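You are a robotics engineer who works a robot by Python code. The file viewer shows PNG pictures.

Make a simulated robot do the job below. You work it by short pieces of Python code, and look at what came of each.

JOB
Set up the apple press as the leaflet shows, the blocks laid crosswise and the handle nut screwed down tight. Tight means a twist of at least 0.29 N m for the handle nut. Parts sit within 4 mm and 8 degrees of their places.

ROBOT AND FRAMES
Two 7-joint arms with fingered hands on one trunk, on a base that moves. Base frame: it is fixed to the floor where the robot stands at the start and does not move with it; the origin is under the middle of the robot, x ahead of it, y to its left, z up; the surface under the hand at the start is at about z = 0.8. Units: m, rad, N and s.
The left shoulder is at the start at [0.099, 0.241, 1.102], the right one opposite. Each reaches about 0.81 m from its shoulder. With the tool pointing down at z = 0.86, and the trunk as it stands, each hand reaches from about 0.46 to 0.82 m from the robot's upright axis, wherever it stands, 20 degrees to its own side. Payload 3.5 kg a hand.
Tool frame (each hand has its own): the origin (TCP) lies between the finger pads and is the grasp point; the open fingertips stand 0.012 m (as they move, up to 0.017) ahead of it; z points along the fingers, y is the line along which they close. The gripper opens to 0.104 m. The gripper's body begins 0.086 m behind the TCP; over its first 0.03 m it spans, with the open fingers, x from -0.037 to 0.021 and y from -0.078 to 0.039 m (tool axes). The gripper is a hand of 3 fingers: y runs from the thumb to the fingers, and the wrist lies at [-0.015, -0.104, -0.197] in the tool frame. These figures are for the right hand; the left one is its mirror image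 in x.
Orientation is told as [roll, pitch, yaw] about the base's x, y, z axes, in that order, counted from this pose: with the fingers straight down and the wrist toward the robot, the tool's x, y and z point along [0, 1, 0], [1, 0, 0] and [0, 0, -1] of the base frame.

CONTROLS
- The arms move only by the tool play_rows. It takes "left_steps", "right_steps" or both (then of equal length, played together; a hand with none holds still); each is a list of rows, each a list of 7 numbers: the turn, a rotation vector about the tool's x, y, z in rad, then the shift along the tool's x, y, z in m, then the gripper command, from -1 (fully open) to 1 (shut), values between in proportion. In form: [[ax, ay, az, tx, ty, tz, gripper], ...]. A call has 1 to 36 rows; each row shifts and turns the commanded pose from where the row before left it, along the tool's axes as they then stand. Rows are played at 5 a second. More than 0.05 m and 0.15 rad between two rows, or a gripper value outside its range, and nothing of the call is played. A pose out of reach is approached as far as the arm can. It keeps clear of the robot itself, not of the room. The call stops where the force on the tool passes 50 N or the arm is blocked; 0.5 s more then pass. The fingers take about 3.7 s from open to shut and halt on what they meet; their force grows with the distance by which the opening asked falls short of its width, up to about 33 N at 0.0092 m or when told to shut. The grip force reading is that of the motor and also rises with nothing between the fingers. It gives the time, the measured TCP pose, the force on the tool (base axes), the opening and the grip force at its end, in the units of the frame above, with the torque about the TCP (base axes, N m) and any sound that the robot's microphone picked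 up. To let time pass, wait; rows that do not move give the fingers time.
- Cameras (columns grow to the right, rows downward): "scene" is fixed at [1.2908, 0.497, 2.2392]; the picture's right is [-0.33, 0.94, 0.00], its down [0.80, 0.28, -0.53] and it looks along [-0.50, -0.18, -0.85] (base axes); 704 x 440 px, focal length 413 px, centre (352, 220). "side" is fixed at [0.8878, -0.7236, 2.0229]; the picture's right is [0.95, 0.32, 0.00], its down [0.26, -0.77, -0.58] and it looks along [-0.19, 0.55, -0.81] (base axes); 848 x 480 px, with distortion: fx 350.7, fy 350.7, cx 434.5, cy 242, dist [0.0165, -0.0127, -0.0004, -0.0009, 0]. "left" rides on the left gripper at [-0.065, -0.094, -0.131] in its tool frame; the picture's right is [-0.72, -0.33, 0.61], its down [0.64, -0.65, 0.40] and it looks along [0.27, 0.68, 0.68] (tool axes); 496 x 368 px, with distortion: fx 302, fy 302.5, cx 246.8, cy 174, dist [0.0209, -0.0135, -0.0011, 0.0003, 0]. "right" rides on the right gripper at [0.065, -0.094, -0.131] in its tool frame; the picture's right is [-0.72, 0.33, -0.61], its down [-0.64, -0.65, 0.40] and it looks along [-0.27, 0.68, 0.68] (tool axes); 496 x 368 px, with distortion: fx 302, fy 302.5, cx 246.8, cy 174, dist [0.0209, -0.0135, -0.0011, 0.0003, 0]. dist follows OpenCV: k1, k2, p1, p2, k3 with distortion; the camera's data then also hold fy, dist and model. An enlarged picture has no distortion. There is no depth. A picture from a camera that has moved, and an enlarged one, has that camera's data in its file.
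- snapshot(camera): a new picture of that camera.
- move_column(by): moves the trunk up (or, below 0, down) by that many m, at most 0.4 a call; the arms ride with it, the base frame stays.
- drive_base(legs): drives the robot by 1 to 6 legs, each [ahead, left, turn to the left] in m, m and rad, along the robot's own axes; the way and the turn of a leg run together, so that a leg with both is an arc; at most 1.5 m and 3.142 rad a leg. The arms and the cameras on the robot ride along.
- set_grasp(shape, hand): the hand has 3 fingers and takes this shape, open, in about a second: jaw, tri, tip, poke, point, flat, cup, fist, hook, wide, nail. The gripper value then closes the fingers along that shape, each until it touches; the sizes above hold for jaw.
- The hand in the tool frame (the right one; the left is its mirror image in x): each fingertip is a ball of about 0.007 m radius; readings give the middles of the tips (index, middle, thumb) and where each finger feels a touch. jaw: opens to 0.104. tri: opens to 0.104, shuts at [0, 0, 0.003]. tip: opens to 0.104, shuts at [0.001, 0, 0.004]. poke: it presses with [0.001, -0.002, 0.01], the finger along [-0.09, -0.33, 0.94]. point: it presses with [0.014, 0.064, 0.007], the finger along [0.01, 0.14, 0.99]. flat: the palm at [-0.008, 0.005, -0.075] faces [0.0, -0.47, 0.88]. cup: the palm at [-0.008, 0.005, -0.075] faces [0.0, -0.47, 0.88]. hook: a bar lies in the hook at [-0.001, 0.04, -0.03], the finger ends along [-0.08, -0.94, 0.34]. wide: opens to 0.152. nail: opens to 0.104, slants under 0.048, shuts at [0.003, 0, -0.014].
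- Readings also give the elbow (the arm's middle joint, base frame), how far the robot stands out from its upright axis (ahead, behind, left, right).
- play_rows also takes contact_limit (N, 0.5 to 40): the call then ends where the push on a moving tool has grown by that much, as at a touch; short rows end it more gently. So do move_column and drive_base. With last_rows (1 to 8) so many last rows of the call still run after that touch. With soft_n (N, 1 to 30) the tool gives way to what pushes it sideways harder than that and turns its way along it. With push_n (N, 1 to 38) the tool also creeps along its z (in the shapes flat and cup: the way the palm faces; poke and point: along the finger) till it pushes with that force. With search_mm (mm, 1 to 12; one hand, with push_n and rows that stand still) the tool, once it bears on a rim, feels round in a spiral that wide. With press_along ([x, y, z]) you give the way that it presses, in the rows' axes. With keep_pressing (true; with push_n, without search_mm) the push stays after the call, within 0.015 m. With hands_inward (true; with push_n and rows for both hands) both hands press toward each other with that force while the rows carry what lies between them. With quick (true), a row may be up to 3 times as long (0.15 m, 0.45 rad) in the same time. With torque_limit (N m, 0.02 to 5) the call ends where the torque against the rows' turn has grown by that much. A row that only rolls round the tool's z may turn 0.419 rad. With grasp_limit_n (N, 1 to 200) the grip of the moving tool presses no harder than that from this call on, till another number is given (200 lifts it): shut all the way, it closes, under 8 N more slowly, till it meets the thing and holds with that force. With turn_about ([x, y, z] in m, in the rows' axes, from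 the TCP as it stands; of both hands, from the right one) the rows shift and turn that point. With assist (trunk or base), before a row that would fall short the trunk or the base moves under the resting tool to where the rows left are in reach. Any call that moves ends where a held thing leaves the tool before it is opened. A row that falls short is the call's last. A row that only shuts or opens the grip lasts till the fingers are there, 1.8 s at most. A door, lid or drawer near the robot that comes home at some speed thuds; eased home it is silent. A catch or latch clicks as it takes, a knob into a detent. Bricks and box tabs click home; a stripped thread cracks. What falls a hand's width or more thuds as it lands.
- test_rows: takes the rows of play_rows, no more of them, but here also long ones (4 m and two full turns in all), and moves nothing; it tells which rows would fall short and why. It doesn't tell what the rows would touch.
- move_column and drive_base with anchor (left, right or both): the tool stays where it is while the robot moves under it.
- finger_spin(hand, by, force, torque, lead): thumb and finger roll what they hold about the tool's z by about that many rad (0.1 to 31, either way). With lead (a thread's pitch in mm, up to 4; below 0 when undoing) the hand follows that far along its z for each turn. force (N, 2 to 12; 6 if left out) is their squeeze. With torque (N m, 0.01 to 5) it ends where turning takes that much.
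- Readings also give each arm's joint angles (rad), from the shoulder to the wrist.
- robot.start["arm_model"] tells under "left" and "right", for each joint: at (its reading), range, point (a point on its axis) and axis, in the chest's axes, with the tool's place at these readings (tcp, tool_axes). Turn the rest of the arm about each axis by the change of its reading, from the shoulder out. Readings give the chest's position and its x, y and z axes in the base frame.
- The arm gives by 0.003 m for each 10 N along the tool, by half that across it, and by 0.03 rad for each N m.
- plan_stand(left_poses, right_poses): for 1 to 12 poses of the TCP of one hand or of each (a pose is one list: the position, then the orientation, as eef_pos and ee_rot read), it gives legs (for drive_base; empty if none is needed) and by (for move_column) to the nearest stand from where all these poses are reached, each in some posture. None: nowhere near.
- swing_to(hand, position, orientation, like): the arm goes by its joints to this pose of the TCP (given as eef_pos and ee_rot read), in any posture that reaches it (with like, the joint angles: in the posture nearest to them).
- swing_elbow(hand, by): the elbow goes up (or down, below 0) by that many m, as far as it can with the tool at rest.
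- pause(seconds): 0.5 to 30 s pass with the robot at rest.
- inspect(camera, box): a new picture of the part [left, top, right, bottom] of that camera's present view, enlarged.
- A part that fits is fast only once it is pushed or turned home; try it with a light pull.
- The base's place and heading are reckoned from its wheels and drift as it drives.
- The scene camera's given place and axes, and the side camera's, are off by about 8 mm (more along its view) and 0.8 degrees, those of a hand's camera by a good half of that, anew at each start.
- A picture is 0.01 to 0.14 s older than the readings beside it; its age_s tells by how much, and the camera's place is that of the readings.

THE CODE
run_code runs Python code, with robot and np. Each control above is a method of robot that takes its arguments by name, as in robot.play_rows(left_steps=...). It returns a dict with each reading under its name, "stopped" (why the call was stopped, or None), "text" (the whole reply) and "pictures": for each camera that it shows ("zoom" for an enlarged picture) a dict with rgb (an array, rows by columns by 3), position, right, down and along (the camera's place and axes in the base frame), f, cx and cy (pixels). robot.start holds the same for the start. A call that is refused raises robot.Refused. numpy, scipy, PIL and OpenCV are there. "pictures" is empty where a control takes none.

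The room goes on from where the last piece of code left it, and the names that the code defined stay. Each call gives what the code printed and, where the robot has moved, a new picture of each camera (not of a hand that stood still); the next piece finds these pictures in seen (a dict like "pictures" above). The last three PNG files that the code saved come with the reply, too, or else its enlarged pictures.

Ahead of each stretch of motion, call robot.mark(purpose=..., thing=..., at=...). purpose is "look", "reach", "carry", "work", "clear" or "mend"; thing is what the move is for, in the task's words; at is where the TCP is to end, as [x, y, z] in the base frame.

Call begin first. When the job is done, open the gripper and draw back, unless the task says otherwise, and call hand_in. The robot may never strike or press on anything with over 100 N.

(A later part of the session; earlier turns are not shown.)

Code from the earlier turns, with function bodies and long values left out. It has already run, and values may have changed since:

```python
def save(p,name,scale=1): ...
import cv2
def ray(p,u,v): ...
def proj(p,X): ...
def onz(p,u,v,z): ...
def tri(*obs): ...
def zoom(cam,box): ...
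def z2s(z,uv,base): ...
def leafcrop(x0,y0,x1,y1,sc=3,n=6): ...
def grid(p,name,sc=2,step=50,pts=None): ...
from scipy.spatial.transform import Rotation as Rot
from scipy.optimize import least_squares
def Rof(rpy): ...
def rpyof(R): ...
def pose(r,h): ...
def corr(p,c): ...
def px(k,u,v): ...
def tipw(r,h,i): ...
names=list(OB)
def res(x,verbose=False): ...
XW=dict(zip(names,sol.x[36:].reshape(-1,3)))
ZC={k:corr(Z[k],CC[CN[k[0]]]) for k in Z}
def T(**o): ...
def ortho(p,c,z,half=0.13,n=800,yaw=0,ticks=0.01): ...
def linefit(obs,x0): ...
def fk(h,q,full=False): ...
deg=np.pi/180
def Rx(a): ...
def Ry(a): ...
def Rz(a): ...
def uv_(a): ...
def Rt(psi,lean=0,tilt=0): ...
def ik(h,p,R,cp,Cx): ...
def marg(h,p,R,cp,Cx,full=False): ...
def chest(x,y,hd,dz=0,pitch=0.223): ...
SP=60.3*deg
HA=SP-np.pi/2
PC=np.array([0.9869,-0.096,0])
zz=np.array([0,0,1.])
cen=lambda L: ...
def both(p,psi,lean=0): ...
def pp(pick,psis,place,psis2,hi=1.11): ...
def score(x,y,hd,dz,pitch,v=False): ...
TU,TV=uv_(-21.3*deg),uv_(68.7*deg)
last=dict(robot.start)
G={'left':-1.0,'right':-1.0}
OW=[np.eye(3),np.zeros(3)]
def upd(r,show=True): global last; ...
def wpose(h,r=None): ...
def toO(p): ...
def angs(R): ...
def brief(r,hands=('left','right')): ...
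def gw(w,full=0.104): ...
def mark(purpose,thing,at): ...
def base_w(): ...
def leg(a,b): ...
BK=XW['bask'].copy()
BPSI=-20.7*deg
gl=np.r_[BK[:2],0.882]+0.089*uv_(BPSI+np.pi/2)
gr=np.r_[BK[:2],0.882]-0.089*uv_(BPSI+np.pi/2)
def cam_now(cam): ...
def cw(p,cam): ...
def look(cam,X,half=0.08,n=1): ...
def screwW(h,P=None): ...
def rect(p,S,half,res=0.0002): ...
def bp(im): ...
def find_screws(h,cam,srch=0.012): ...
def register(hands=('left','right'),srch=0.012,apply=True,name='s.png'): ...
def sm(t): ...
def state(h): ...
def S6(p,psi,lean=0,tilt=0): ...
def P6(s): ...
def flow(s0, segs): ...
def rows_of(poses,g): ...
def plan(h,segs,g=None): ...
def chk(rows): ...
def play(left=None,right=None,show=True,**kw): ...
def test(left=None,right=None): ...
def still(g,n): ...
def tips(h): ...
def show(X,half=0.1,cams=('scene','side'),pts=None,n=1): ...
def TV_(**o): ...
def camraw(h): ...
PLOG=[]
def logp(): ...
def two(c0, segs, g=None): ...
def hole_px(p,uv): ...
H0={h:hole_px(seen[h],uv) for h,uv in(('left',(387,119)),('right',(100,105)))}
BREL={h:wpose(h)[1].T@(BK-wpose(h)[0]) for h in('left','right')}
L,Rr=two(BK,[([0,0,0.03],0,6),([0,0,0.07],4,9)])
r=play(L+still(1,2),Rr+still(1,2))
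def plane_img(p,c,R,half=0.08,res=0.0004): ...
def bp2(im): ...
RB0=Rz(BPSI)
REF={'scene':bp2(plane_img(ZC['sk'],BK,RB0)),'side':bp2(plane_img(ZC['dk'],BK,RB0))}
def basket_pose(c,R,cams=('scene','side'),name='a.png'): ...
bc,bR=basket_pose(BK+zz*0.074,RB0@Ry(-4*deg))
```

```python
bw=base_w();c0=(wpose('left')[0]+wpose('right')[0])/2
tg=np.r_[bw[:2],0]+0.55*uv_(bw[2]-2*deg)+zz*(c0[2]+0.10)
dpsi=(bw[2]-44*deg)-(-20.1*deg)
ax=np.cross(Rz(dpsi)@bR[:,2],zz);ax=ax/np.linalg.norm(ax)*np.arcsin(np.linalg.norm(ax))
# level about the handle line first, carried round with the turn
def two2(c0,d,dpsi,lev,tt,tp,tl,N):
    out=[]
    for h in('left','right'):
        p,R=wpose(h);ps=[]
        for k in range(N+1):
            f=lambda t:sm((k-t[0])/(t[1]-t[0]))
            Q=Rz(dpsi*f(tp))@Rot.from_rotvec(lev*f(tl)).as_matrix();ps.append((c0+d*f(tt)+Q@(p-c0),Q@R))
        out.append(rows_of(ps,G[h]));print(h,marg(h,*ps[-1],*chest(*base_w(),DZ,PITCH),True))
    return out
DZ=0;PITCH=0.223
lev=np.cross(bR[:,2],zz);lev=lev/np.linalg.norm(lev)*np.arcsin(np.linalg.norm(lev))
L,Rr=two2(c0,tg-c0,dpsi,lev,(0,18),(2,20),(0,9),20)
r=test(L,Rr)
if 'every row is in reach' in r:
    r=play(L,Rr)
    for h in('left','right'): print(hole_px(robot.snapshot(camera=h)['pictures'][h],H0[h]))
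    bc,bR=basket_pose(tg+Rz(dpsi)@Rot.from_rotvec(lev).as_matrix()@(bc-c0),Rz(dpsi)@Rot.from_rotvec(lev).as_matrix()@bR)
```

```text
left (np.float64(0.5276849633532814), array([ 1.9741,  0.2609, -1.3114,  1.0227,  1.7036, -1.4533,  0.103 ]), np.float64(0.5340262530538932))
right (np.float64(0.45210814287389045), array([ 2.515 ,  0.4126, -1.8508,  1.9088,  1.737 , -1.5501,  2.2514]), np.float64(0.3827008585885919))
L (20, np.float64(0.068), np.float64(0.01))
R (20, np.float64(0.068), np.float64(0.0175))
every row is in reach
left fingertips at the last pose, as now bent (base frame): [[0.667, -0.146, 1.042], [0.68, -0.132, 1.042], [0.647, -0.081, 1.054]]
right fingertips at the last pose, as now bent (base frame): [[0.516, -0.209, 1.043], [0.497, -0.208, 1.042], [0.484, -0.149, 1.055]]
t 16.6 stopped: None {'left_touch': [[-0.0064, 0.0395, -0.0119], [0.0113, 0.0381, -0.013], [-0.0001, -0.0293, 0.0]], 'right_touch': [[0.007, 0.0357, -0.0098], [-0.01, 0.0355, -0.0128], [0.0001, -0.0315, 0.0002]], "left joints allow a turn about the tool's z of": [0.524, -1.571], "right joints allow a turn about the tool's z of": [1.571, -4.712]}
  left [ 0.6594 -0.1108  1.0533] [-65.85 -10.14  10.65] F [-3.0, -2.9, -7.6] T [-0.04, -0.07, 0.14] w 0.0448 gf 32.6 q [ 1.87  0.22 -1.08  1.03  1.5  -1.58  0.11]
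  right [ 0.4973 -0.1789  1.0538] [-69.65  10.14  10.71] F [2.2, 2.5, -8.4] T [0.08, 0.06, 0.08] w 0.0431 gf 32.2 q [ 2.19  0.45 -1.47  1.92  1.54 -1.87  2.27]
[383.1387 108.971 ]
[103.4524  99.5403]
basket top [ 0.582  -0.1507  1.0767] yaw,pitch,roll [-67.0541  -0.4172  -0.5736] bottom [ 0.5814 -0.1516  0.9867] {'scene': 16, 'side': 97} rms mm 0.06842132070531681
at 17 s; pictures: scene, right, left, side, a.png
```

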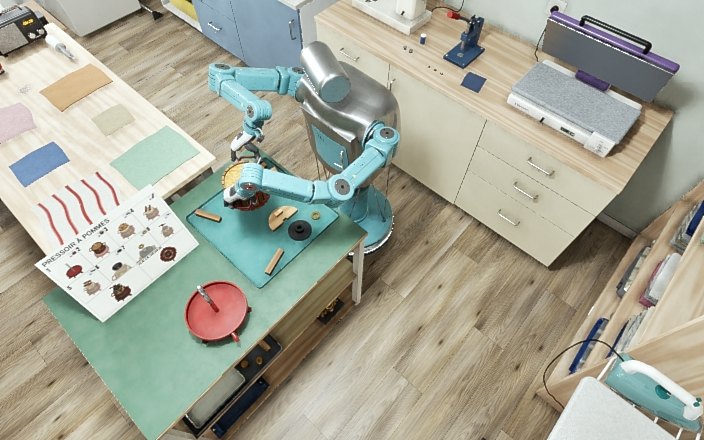

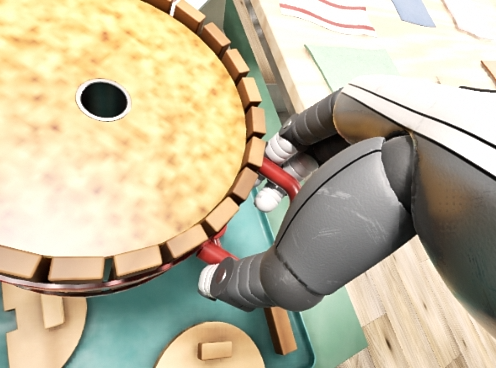

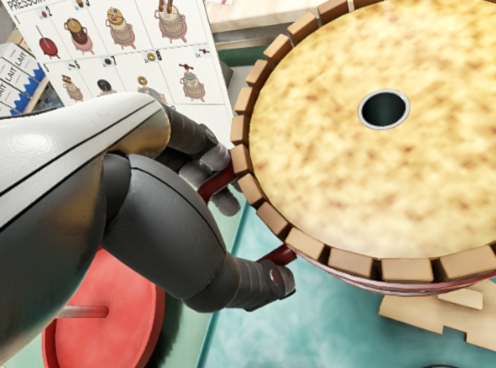

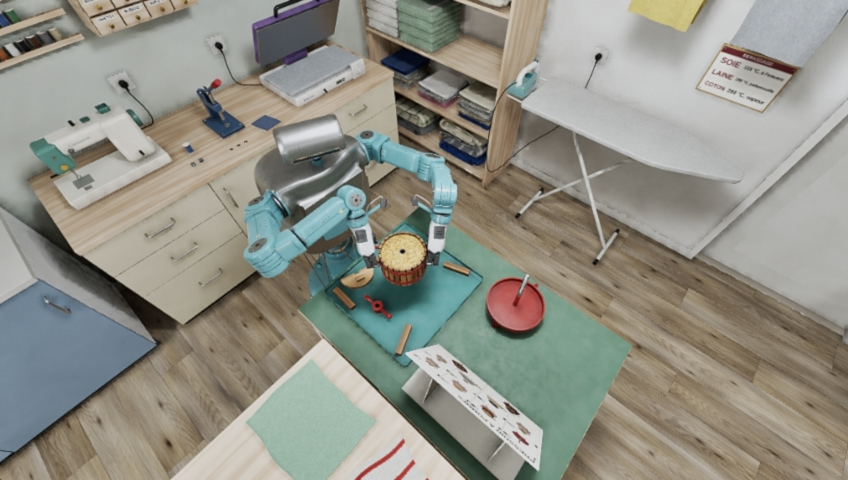

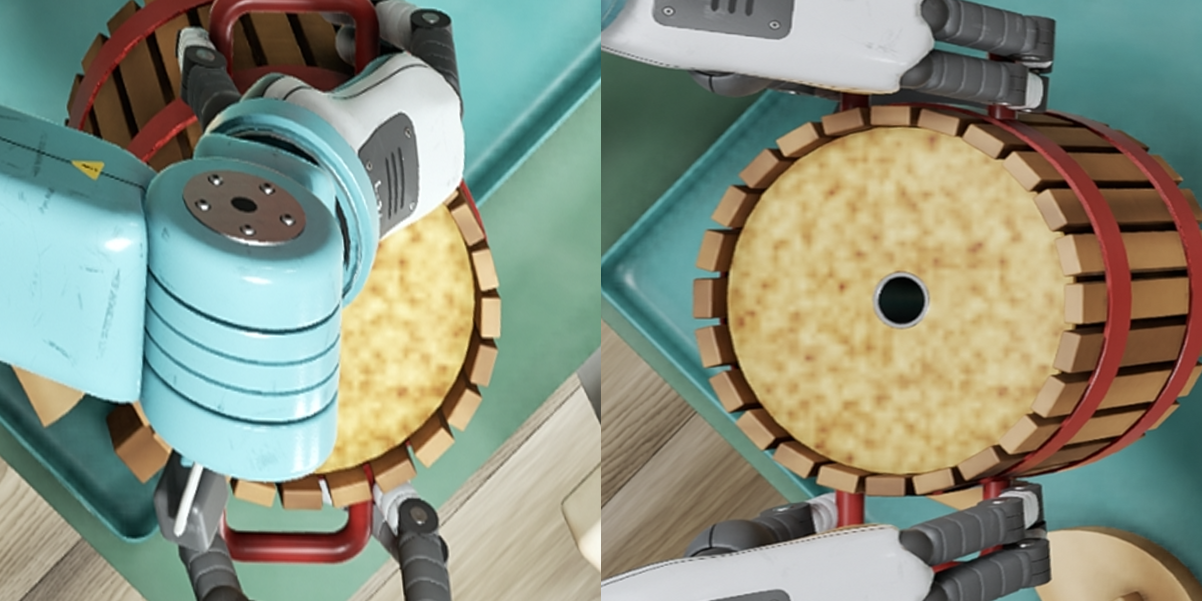

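```python
def keep_rel():
    global BREL
    BREL={h:(wpose(h)[1].T@(bc-wpose(h)[0]),wpose(h)[1].T@bR) for h in('left','right')}
def bguess():
    return np.mean([wpose(h)[0]+wpose(h)[1]@BREL[h][0] for h in BREL],0),wpose('right')[1]@BREL['right'][1]
keep_rel()
r=upd(robot.move_column(by=0.10));print(r['chest position'],r['chest axes'],r['robot x, y, heading'],r['stands out'],r['trunk travel left (down, up)'])
bw=np.array(r['robot x, y, heading']);print(Rz(-bw[2])@(np.array(r['chest position'])-np.r_[bw[:2],0]),np.arcsin(-r['chest axes'][0][2]))
```

```text
t 18.6 stopped: None {'left_touch': [[-0.0079, 0.0389, -0.0122], [0.0108, 0.0375, -0.0119], [0.0, -0.0289, 0.0003]], 'right_touch': [[0.0057, 0.0356, -0.0093], [-0.0103, 0.0358, -0.0132], [0.0008, -0.0313, -0.0006]]}
  left [ 0.6615 -0.1132  1.1498] [-65.72 -10.23  11.24] F [-1.6, -2.5, -8.1] T [-0.08, 0.0, 0.1] w 0.0448 gf 32.9 q [ 1.72 -0.01 -0.66  0.68  1.07 -1.7  -0.14]
  right [ 0.4972 -0.1794  1.1509] [-69.71  10.24  10.95] F [1.8, 1.6, -8.3] T [0.17, 0.1, 0.04] w 0.043 gf 33.0 q [ 1.9   0.4  -1.29  1.8   1.34 -2.01  2.14]
[0.127, 0.0673, 1.2076] [[0.9132, -0.3869, -0.1279], [0.3901, 0.9208, 0.0002], [0.1177, -0.05, 0.9918]] [0.082, 0.0854, -0.404] [0.678, 0.24, 0.304, 0.395] [-0.3, 0.454]
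[0.0485 0.001  1.2076] 0.12825129897916288
at 19 s; pictures: scene, right, left, side
```

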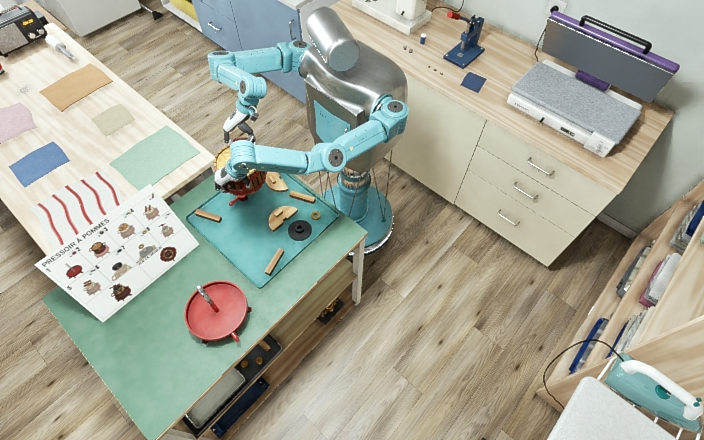

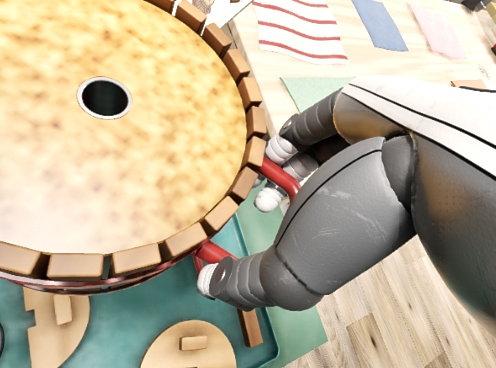

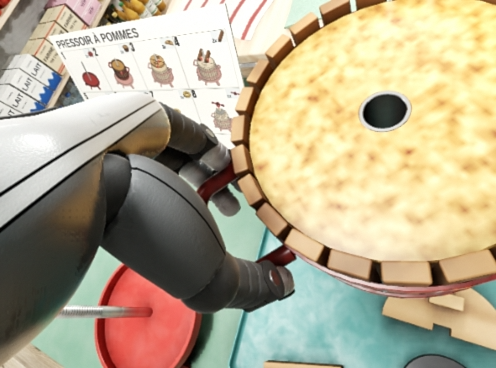

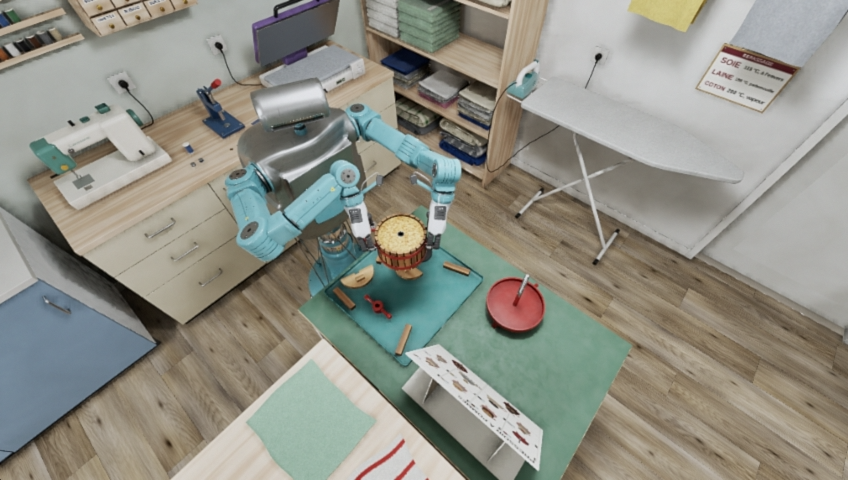

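```python
DZ=0.1;PITCH=0.128
def rj(pick,a,place,b,lean,hi): return [[('right',np.array(pick),Rt(a*deg,lean*deg)),('right',np.array(place),Rt(b*deg,lean*deg)),('right',np.r_[place[:2],hi],Rt(b*deg,lean*deg))]]
jobs={}
jobs['H1']=rj([0.538,-0.077,0.836],-22.2,PC-0.039*uv_(SP)+zz*0.967,-29.7,8,1.02)
jobs['H2']=rj([0.395,-0.174,0.836],-129.4,PC+0.039*uv_(SP)+zz*0.967,-29.7,-12,1.02)
jobs['A']=rj(cen('A'),-88.7,PC+0.03*uv_(HA)+zz*0.97,-119.7,-12,1.09)
jobs['D']=rj(cen('D'),-88.8,PC-0.03*uv_(HA)+zz*0.97,-119.7,10,1.03)
jobs['B']=rj(cen('B')+0.037*uv_(175.8*deg),-94.2,PC+0.03*uv_(SP)-0.037*uv_(HA)+zz*0.99,-119.7,8,1.03)
jobs['C']=rj(cen('C')+0.037*uv_(154.8*deg),-115.2,PC-0.03*uv_(SP)-0.037*uv_(HA)+zz*0.99,-119.7,8,1.03)
jobs['plate']=sum([rj(XW['plate'],a,PC+zz*1.01,-60,0,1.10) for a in(-90,-120,-150)],[])
jobs['washer']=sum([rj(XW['washer'],a,PC+zz*1.01,-60,0,1.10) for a in(-90,-120,-150)],[])
jobs['nut']=rj(XW['nut'],-115,PC+zz*1.05,-30,0,1.11)
Rfin=Rz(-119.7*deg)
def bj(z):
    o=[]
    for h in BREL:
        R=Rfin@BREL[h][1].T;o.append((h,PC+zz*z-R@BREL[h][0],R))
    return o
out=[]
for dz in(0.03,0.06,0.1):
  for u in(0.6,0.63,0.66,0.69,0.72):
   for v in(0.705,0.72):
    for hd in(-66,-70,-74,-78,-82):
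        xy=u*TU+v*TV;o=score(xy[0],xy[1],hd*deg,dz,0.223-0.95*dz,True)
        o['bask']=(round(min(marg(h,p,R,*chest(xy[0],xy[1],hd*deg,0.1,0.128)) for z in(1.17,0.94) for h,p,R in bj(z)),2),0)
        out.append((min(a for a,b in o.values()),dz,u,v,hd,o))
out.sort(key=lambda a:-a[0])
for o in out[:12]: print(o[:5],{k:float(a) for k,(a,b) in o[5].items()})
bw=base_w();print(Rz(-bw[2])@(bguess()[0]-np.r_[bw[:2],0]))
```

```text
(np.float64(0.08), 0.1, 0.66, 0.705, -74) {'H1': 0.9, 'H2': 0.62, 'A': 0.18, 'D': 0.21, 'B': 0.08, 'C': 0.22, 'plate': 0.09, 'washer': 0.23, 'nut': 0.76, 'bask': 0.43}
(np.float64(0.07), 0.1, 0.63, 0.705, -70) {'H1': 0.92, 'H2': 0.67, 'A': 0.16, 'D': 0.27, 'B': 0.07, 'C': 0.38, 'plate': 0.09, 'washer': 0.18, 'nut': 0.8, 'bask': 0.08}
(np.float64(0.07), 0.1, 0.66, 0.72, -70) {'H1': 0.88, 'H2': 0.57, 'A': 0.27, 'D': 0.19, 'B': 0.08, 'C': 0.13, 'plate': 0.1, 'washer': 0.27, 'nut': 0.72, 'bask': 0.07}
(np.float64(0.05), 0.1, 0.66, 0.705, -78) {'H1': 0.78, 'H2': 0.7, 'A': 0.08, 'D': 0.05, 'B': 0.12, 'C': 0.14, 'plate': 0.14, 'washer': 0.23, 'nut': 0.68, 'bask': 0.48}
(np.float64(0.05), 0.1, 0.69, 0.705, -74) {'H1': 0.81, 'H2': 0.5, 'A': 0.27, 'D': 0.28, 'B': 0.05, 'C': 0.13, 'plate': 0.09, 'washer': 0.29, 'nut': 0.65, 'bask': 0.38}
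(np.float64(0.05), 0.1, 0.69, 0.705, -78) {'H1': 0.87, 'H2': 0.57, 'A': 0.19, 'D': 0.13, 'B': 0.09, 'C': 0.05, 'plate': 0.11, 'washer': 0.29, 'nut': 0.73, 'bask': 0.45}
(np.float64(0.04), 0.06, 0.69, 0.72, -82) {'H1': 0.8, 'H2': 0.63, 'A': 0.11, 'D': 0.09, 'B': 0.04, 'C': 0.04, 'plate': 0.07, 'washer': 0.22, 'nut': 0.65, 'bask': 0.53}
(np.float64(0.04), 0.1, 0.63, 0.705, -74) {'H1': 0.82, 'H2': 0.71, 'A': 0.04, 'D': 0.11, 'B': 0.12, 'C': 0.3, 'plate': 0.13, 'washer': 0.18, 'nut': 0.69, 'bask': 0.29}
(np.float64(0.04), 0.1, 0.66, 0.705, -70) {'H1': 0.84, 'H2': 0.54, 'A': 0.26, 'D': 0.36, 'B': 0.04, 'C': 0.29, 'plate': 0.06, 'washer': 0.23, 'nut': 0.68, 'bask': 0.23}
(np.float64(0.04), 0.1, 0.66, 0.72, -74) {'H1': 0.87, 'H2': 0.65, 'A': 0.19, 'D': 0.04, 'B': 0.12, 'C': 0.06, 'plate': 0.14, 'washer': 0.27, 'nut': 0.81, 'bask': 0.27}
(np.float64(0.02), 0.06, 0.63, 0.72, -74) {'H1': 0.87, 'H2': 0.69, 'A': 0.05, 'D': 0.24, 'B': 0.02, 'C': 0.38, 'plate': 0.04, 'washer': 0.11, 'nut': 0.69, 'bask': 0.13}
(np.float64(0.02), 0.06, 0.66, 0.72, -78) {'H1': 0.84, 'H2': 0.67, 'A': 0.09, 'D': 0.17, 'B': 0.02, 'C': 0.22, 'plate': 0.05, 'washer': 0.16, 'nut': 0.67, 'bask': 0.47}
[ 0.5555 -0.023   1.1737]
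at 19 s; pictures: none, as the robot has not moved
```

```python
bw=base_w()
w1=np.r_[(0.035*TU+0.65*TV)[:2],bw[2]];w2=np.r_[(0.66*TU+0.71*TV)[:2],-73.5*deg]
legs=[leg(bw,w1),leg(w1,w2)];print(legs)
r=upd(robot.drive_base(legs=legs));print(r['robot x, y, heading'],w2)
register(srch=0.035)
bw=base_w();print('stand',bw[:2]@TU[:2],bw[:2]@TV[:2],bw[2]/deg)
```

```text
[[-0.027254961275758785, 0.5378330520212089, 0.0], [0.5466411451134434, 0.3488657330934471, -0.8774684553137297]]
t 25.2 stopped: None {'left_touch': [[-0.0071, 0.0395, -0.0121], [0.0101, 0.0378, -0.0137], [0.0005, -0.0292, -0.0006]], 'right_touch': [[0.008, 0.0381, -0.0089], [-0.0096, 0.0364, -0.0128], [0.0015, -0.031, 0.0001]]}
  left [ 1.1067 -0.1579  1.1517] [-114.32  -10.07   11.06] F [-0.9, -0.4, -7.9] T [-0.05, 0.04, 0.26] w 0.0442 gf 32.6 q [ 1.72 -0.01 -0.66  0.69  1.07 -1.7  -0.13]
  right [ 0.9469 -0.0807  1.1526] [-118.51   10.14   10.65] F [0.8, -1.1, -8.3] T [0.17, -0.06, -0.17] w 0.043 gf 32.5 q [ 1.9   0.4  -1.29  1.8   1.34 -2.01  2.14]
[0.8755, 0.4057, -1.255] [ 0.8728  0.4218 -1.2828]
left {'side': 4} seen minus reckoned (mm) [8.3 8.  2.7]
right {'side': 2} seen minus reckoned (mm) [7.4 7.  3.5]
applied [0.0077 0.0069 0.0039 0.0033] rms mm 0.2756228575798142
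stand 0.6711215070315407 0.705472682541917 -71.79295700440953
at 25 s; pictures: scene, right, left, side, s.png
```

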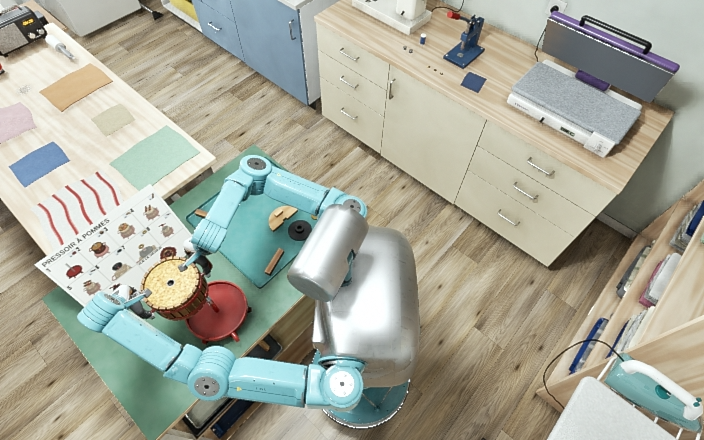

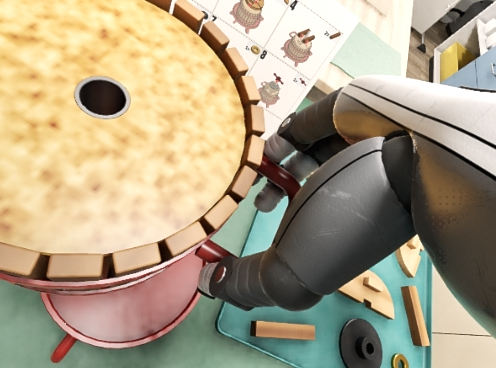

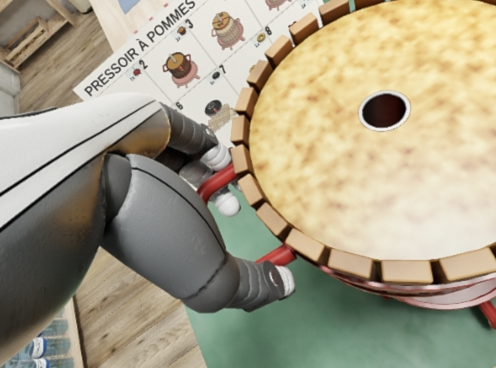

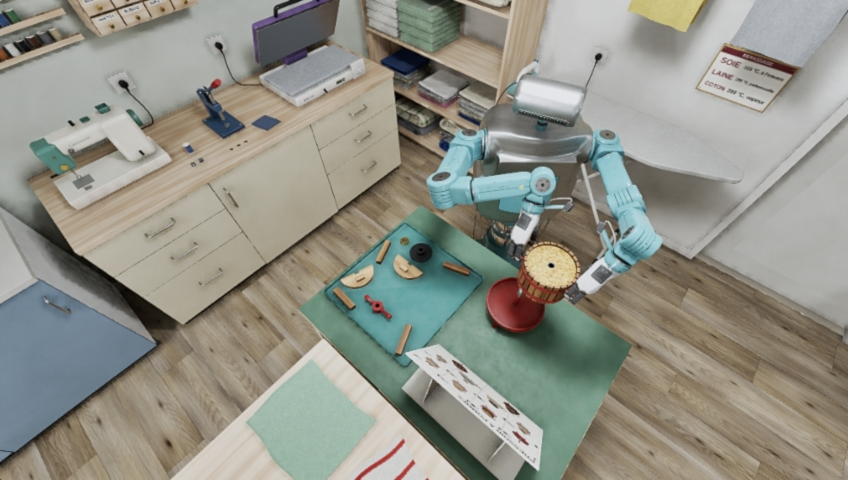

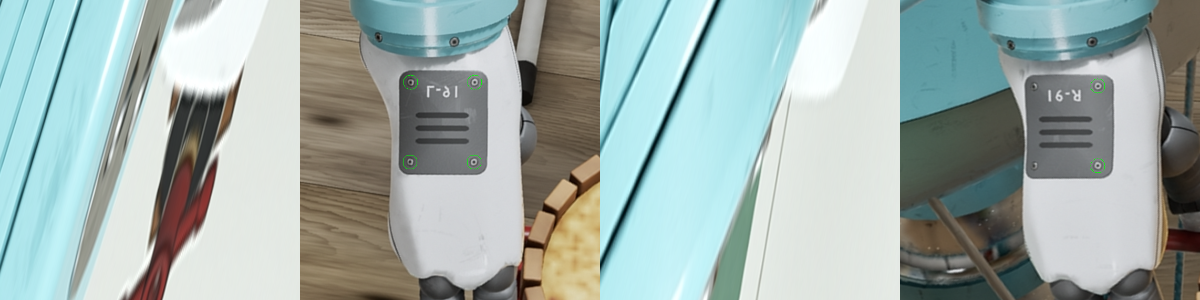

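```python
print(OW[1],bguess()[0])
bc,bR=basket_pose(*bguess())
print('diff',bc-bguess()[0])
OW[1]=OW[1]+np.r_[(bc-bguess()[0])[:2],-OW[1][2]]
register(apply=False,name=None)
pr=cw(seen['right'],'right');grid(pr,'b.png',3,pts=np.array([XW[n] for n in names]))
```

```text
[0.0068 0.0061 0.0039] [ 1.0323 -0.1193  1.1791]
basket top [ 1.0325 -0.1158  1.1753] yaw,pitch,roll [-115.6752   -0.4771   -0.2219] bottom [ 1.0318 -0.1163  1.0853] {'scene': 85, 'side': 97} rms mm 0.211996524668994
diff [ 0.0001  0.0035 -0.0038]
left {'side': 4} seen minus reckoned (mm) [ 1.2 -0.8  0.2]
right {'side': 2} seen minus reckoned (mm) [-0.1 -0.4  0.3]
at 25 s; pictures: a.png, b.png
```

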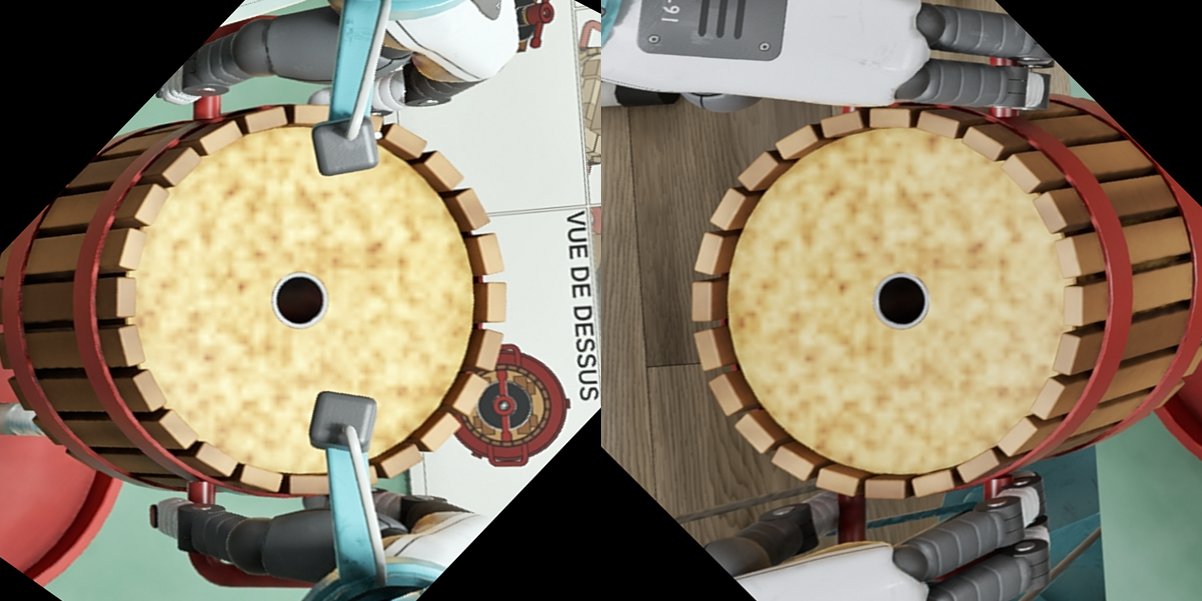

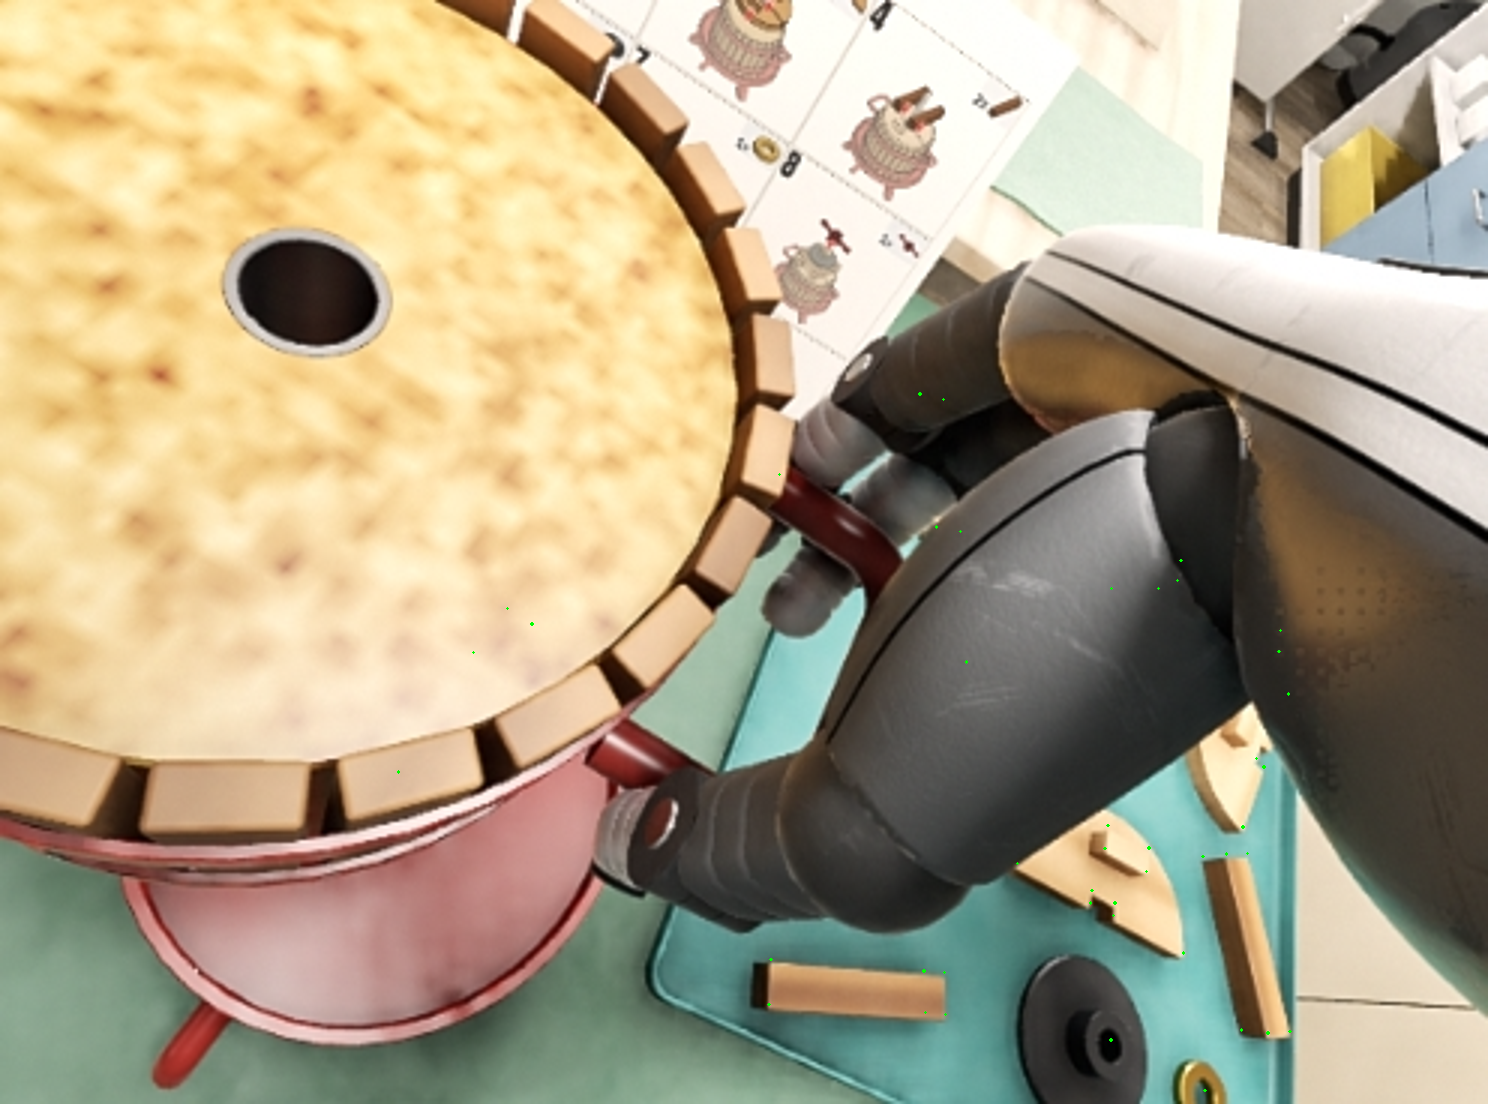

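```python
keep_rel()
def levvec(R):
    l=np.cross(R[:,2],zz);return l
def bmove(zbot,N,tt=None):
    d=np.r_[PC[:2],zbot+0.0903]-bc;dpsi=-119.7*deg-Rot.from_matrix(bR).as_euler('ZYX')[0]
    return two2(bc,d,dpsi,levvec(bR),tt or (0,N),(0,N),(0,N),N)
L,Rr=bmove(1.066,8)
r=play(L,Rr)
bc,bR=basket_pose(*bguess())
```

```text
left (np.float64(0.35504907394969143), array([ 1.6824,  0.0369, -0.8749,  0.889 ,  1.2692, -1.6427,  0.003 ]), np.float64(0.548412577170859))
right (np.float64(0.482868704984432), array([ 2.4842,  0.4823, -1.9789,  2.0145,  1.7374, -1.465 ,  2.3136]), np.float64(0.3590011474383736))
t 27.5 stopped: None {'left_touch': [[-0.0068, 0.0391, -0.0126], [0.0103, 0.0379, -0.0139], [0.0001, -0.0296, 0.0002]], 'right_touch': [[0.0077, 0.0373, -0.0106], [-0.0104, 0.0359, -0.0128], [0.0011, -0.0313, 0.0]], "left joints allow a turn about the tool's z of": [0.349, -1.396], "right joints allow a turn about the tool's z of": [1.571, -4.887]}
  left [ 1.0666 -0.1337  1.1338] [-118.21  -10.     11.35] F [-1.2, 2.3, -8.2] T [-0.06, 0.02, 0.14] w 0.0439 gf 32.5 q [ 1.64 -0.02 -0.73  0.87  1.13 -1.7  -0.04]
  right [ 0.9134 -0.0435  1.1316] [-122.62   10.18   11.24] F [2.0, -1.4, -8.1] T [0.12, -0.1, -0.3] w 0.0427 gf 32.8 q [ 2.08  0.55 -1.52  2.02  1.52 -1.86  2.35]
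basket top [ 0.9871 -0.0962  1.1564] yaw,pitch,roll [-120.1392   -0.0679    0.5147] bottom [ 0.9878 -0.0967  1.0664] {'scene': 87, 'side': 97} rms mm 0.221822106370279
at 28 s; pictures: scene, right, left, side, a.png
```

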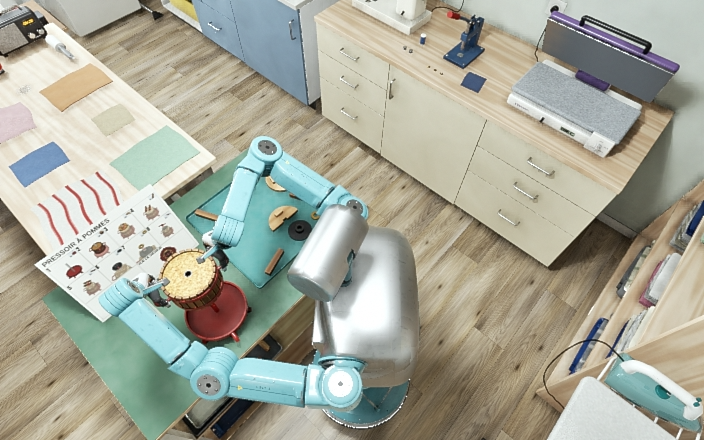

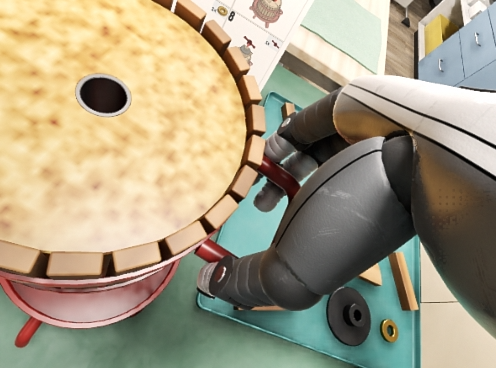

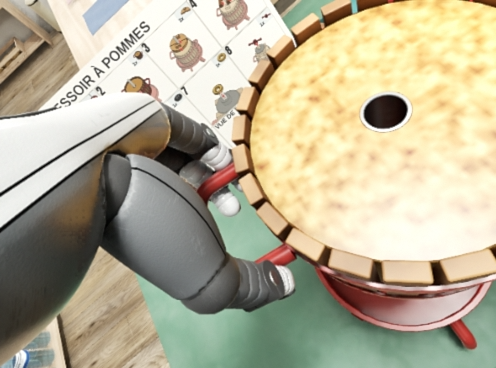

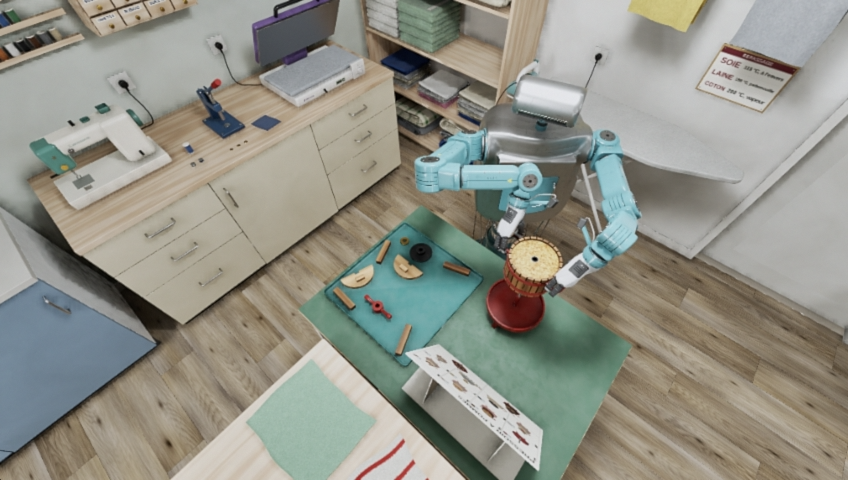

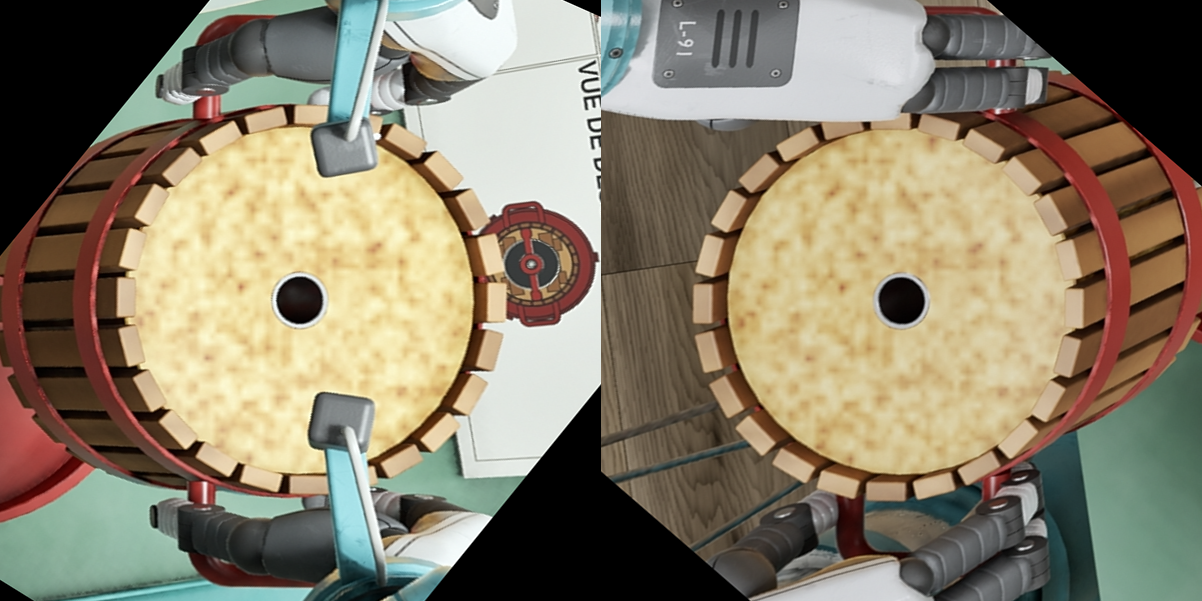

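```python
keep_rel()
L,Rr=two2(bc,np.array([-0.0003,0.0003,-0.05]),0.3*deg,levvec(bR)*0.8,(0,12),(0,3),(0,3),12)
r=play(L,Rr,contact_limit=5)
bc,bR=basket_pose(*bguess(),name=None)
```

```text
left (np.float64(0.4790046011213098), array([ 1.6218,  0.115 , -1.0345,  0.9872,  1.3709, -1.5092,  0.0428]), np.float64(0.5380829499065575))
right (np.float64(0.4320525963534685), array([ 2.4341,  0.4492, -2.0742,  2.0812,  1.6517, -1.3625,  2.4113]), np.float64(0.34353347031913845))
t 31.3 stopped: None {'left_touch': [[-0.0074, 0.0389, -0.0116], [0.0107, 0.0378, -0.0139], [-0.0006, -0.0289, -0.0004]], 'right_touch': [[0.008, 0.0373, -0.0109], [-0.0101, 0.036, -0.0131], [0.0006, -0.0308, -0.0006]], "left joints allow a turn about the tool's z of": [0.524, -1.571], "right joints allow a turn about the tool's z of": [1.571, -5.061]}
  left [ 1.067  -0.1324  1.082 ] [-117.9   -10.34   11.42] F [-0.4, -0.3, -8.6] T [-0.09, 0.04, 0.18] w 0.0437 gf 33.1 q [ 1.51  0.02 -0.76  0.98  1.1  -1.65 -0.01]
  right [ 0.9117 -0.0427  1.0816] [-122.48    9.84   11.17] F [-0.4, -0.5, -9.6] T [0.16, -0.09, -0.21] w 0.043 gf 33.2 q [ 2.09  0.55 -1.7   2.09  1.47 -1.7   2.42]
basket top [ 0.9859 -0.0951  1.1052] yaw,pitch,roll [-119.5386    0.0338    0.2325] bottom [ 0.9862 -0.0952  1.0152] {'scene': 86, 'side': 97} rms mm 0.1997342410528795
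at 31 s; pictures: scene, right, left, side, 156_zoom.png, 157_zoom.png, 158_zoom.png
```

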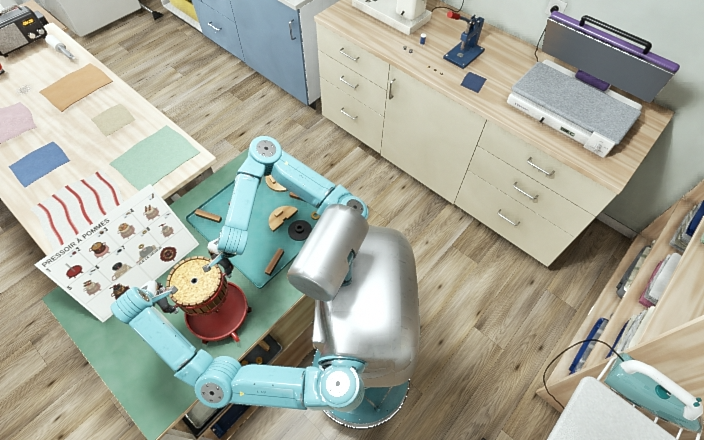

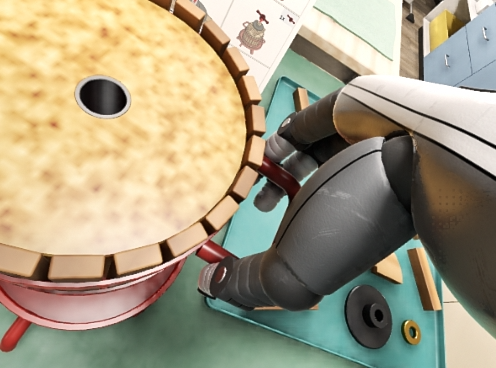

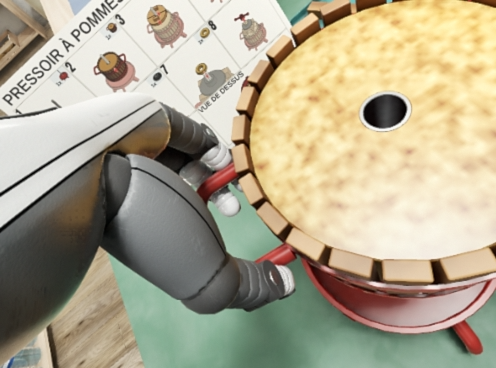

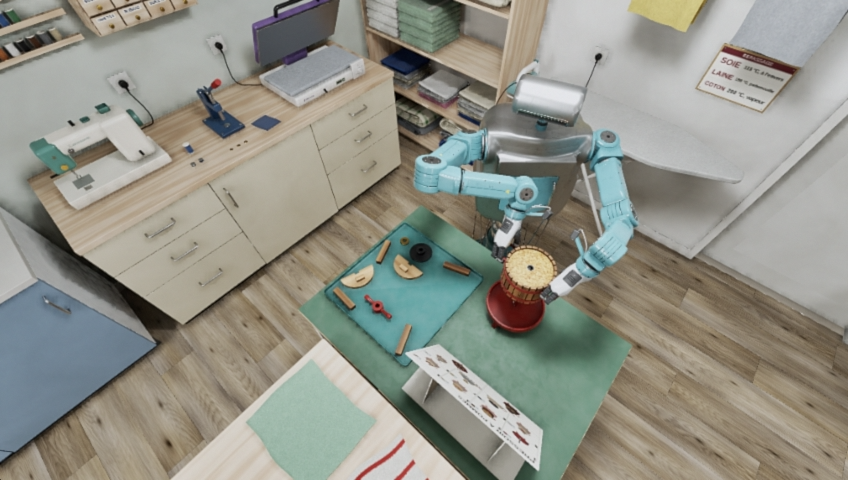

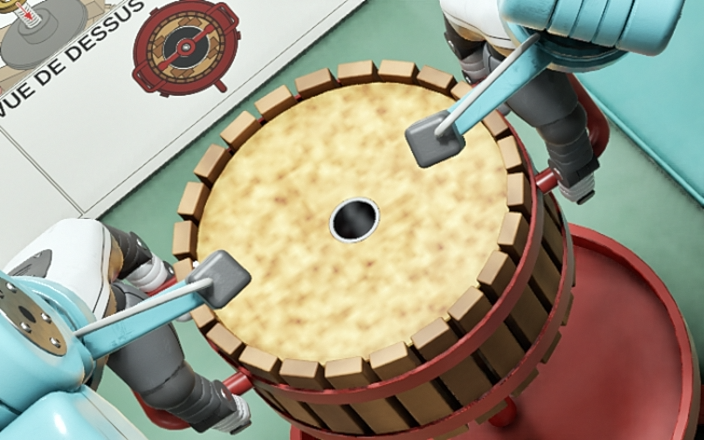

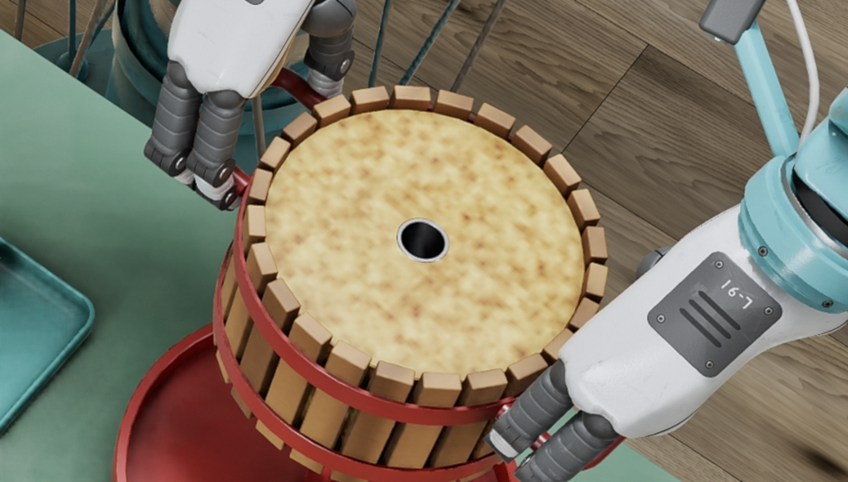

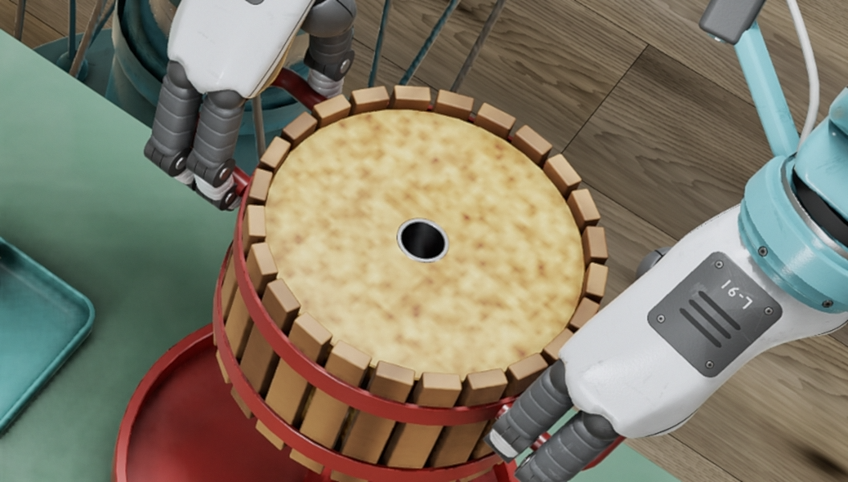

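```python
keep_rel()
L,Rr=two2(bc,np.array([0.0008,-0.0008,0.862-1.0150]),0,levvec(bR)*0.5,(0,18),(0,3),(0,3),18)
r=test(L,Rr)
if 'every row is in reach' in r:
    r=play(L,Rr)
    if r['stopped'] is None and max(np.linalg.norm(r[h+'_contact_force'][:2]) for h in G)<8 and max(r[h+'_contact_force'][2] for h in G)<-4:
        L,Rr=two(bc,[([0,0,-0.018],0,10)])
        r=play(L,Rr,contact_limit=6)
    bc,bR=basket_pose(*bguess())
```

```text
left (np.float64(0.50641430271074), array([ 1.2879,  0.1071, -0.968 ,  1.0074,  1.1323, -1.3385, -0.0618]), np.float64(0.5357988081074383))
right (np.float64(0.414910197198298), array([ 1.8047,  0.5029, -1.9272,  2.0984,  1.0967, -1.5371,  2.5841]), np.float64(0.339495028228116))
L (18, np.float64(0.001), np.float64(0.0127))
R (18, np.float64(0.001), np.float64(0.0127))
every row is in reach
left fingertips at the last pose, as now bent (base frame): [[1.037, -0.171, 0.919], [1.055, -0.173, 0.918], [1.075, -0.116, 0.932]]
right fingertips at the last pose, as now bent (base frame): [[0.895, -0.089, 0.921], [0.884, -0.073, 0.919], [0.924, -0.027, 0.933]]
t 35.2 stopped: None {'left_touch': [[-0.0063, 0.0389, -0.0112], [0.0111, 0.0374, -0.0134], [-0.0016, -0.0288, -0.0001]], 'right_touch': [[0.0077, 0.0369, -0.0117], [-0.0105, 0.0366, -0.0124], [-0.0001, -0.0305, 0.0004]], "left joints allow a turn about the tool's z of": [0.524, -1.571], "right joints allow a turn about the tool's z of": [0.698, -6.283]}
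  left [ 1.0678 -0.1314  0.9276] [-117.79  -10.34   11.42] F [1.4, -0.8, -8.5] T [-0.08, 0.07, 0.23] w 0.0437 gf 32.7 q [ 1.23  0.06 -0.83  1.01  1.   -1.4  -0.1 ]
  right [ 0.9125 -0.044   0.9274] [-122.31    9.84   11.17] F [-1.3, 1.4, -8.3] T [0.16, -0.09, -0.06] w 0.043 gf 33.2 q [ 1.81  0.51 -1.94  2.1   1.1  -1.53  2.59]
t 37.6 stopped: stopped in row 10 (right hand): the force on the tool changed by as much as was asked; the commanded pose now lies on the row's line, as far along as the tool got {'left_touch': [[-0.006, 0.0387, -0.0119], [0.0109, 0.0379, -0.0136], [-0.0015, -0.0276, -0.0014]], 'right_touch': [[0.0084, 0.0368, -0.0112], [-0.0102, 0.0362, -0.0138], [0.0005, -0.0309, 0.0002]], "left joints allow a turn about the tool's z of": [0.349, -1.571], "right joints allow a turn about the tool's z of": [0.873, -6.283], 'stopped in row 10 (right hand)': "the force on the tool changed by as much as was asked; the commanded pose now lies on the row's line, as far along as the tool got"}
  left [ 1.0665 -0.1337  0.9153] [-117.79  -10.34   11.42] F [-0.2, -0.1, -6.6] T [-0.07, 0.05, 0.18] w 0.0436 gf 32.6 q [ 1.22  0.05 -0.83  0.98  1.   -1.38 -0.12]
  right [ 0.9121 -0.0447  0.915 ] [-122.3     9.9    11.05] F [0.1, 1.4, -7.5] T [0.17, -0.06, -0.09] w 0.043 gf 33.0 q [ 1.78  0.5  -1.95  2.08  1.06 -1.52  2.59]
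basket top [ 0.9873 -0.0964  0.94  ] yaw,pitch,roll [-119.3289   -0.1902   -0.0239] bottom [ 0.9871 -0.0966  0.85  ] {'scene': 68, 'side': 79} rms mm 0.23844571554544058
at 38 s; pictures: scene, right, left, side, a.png
```

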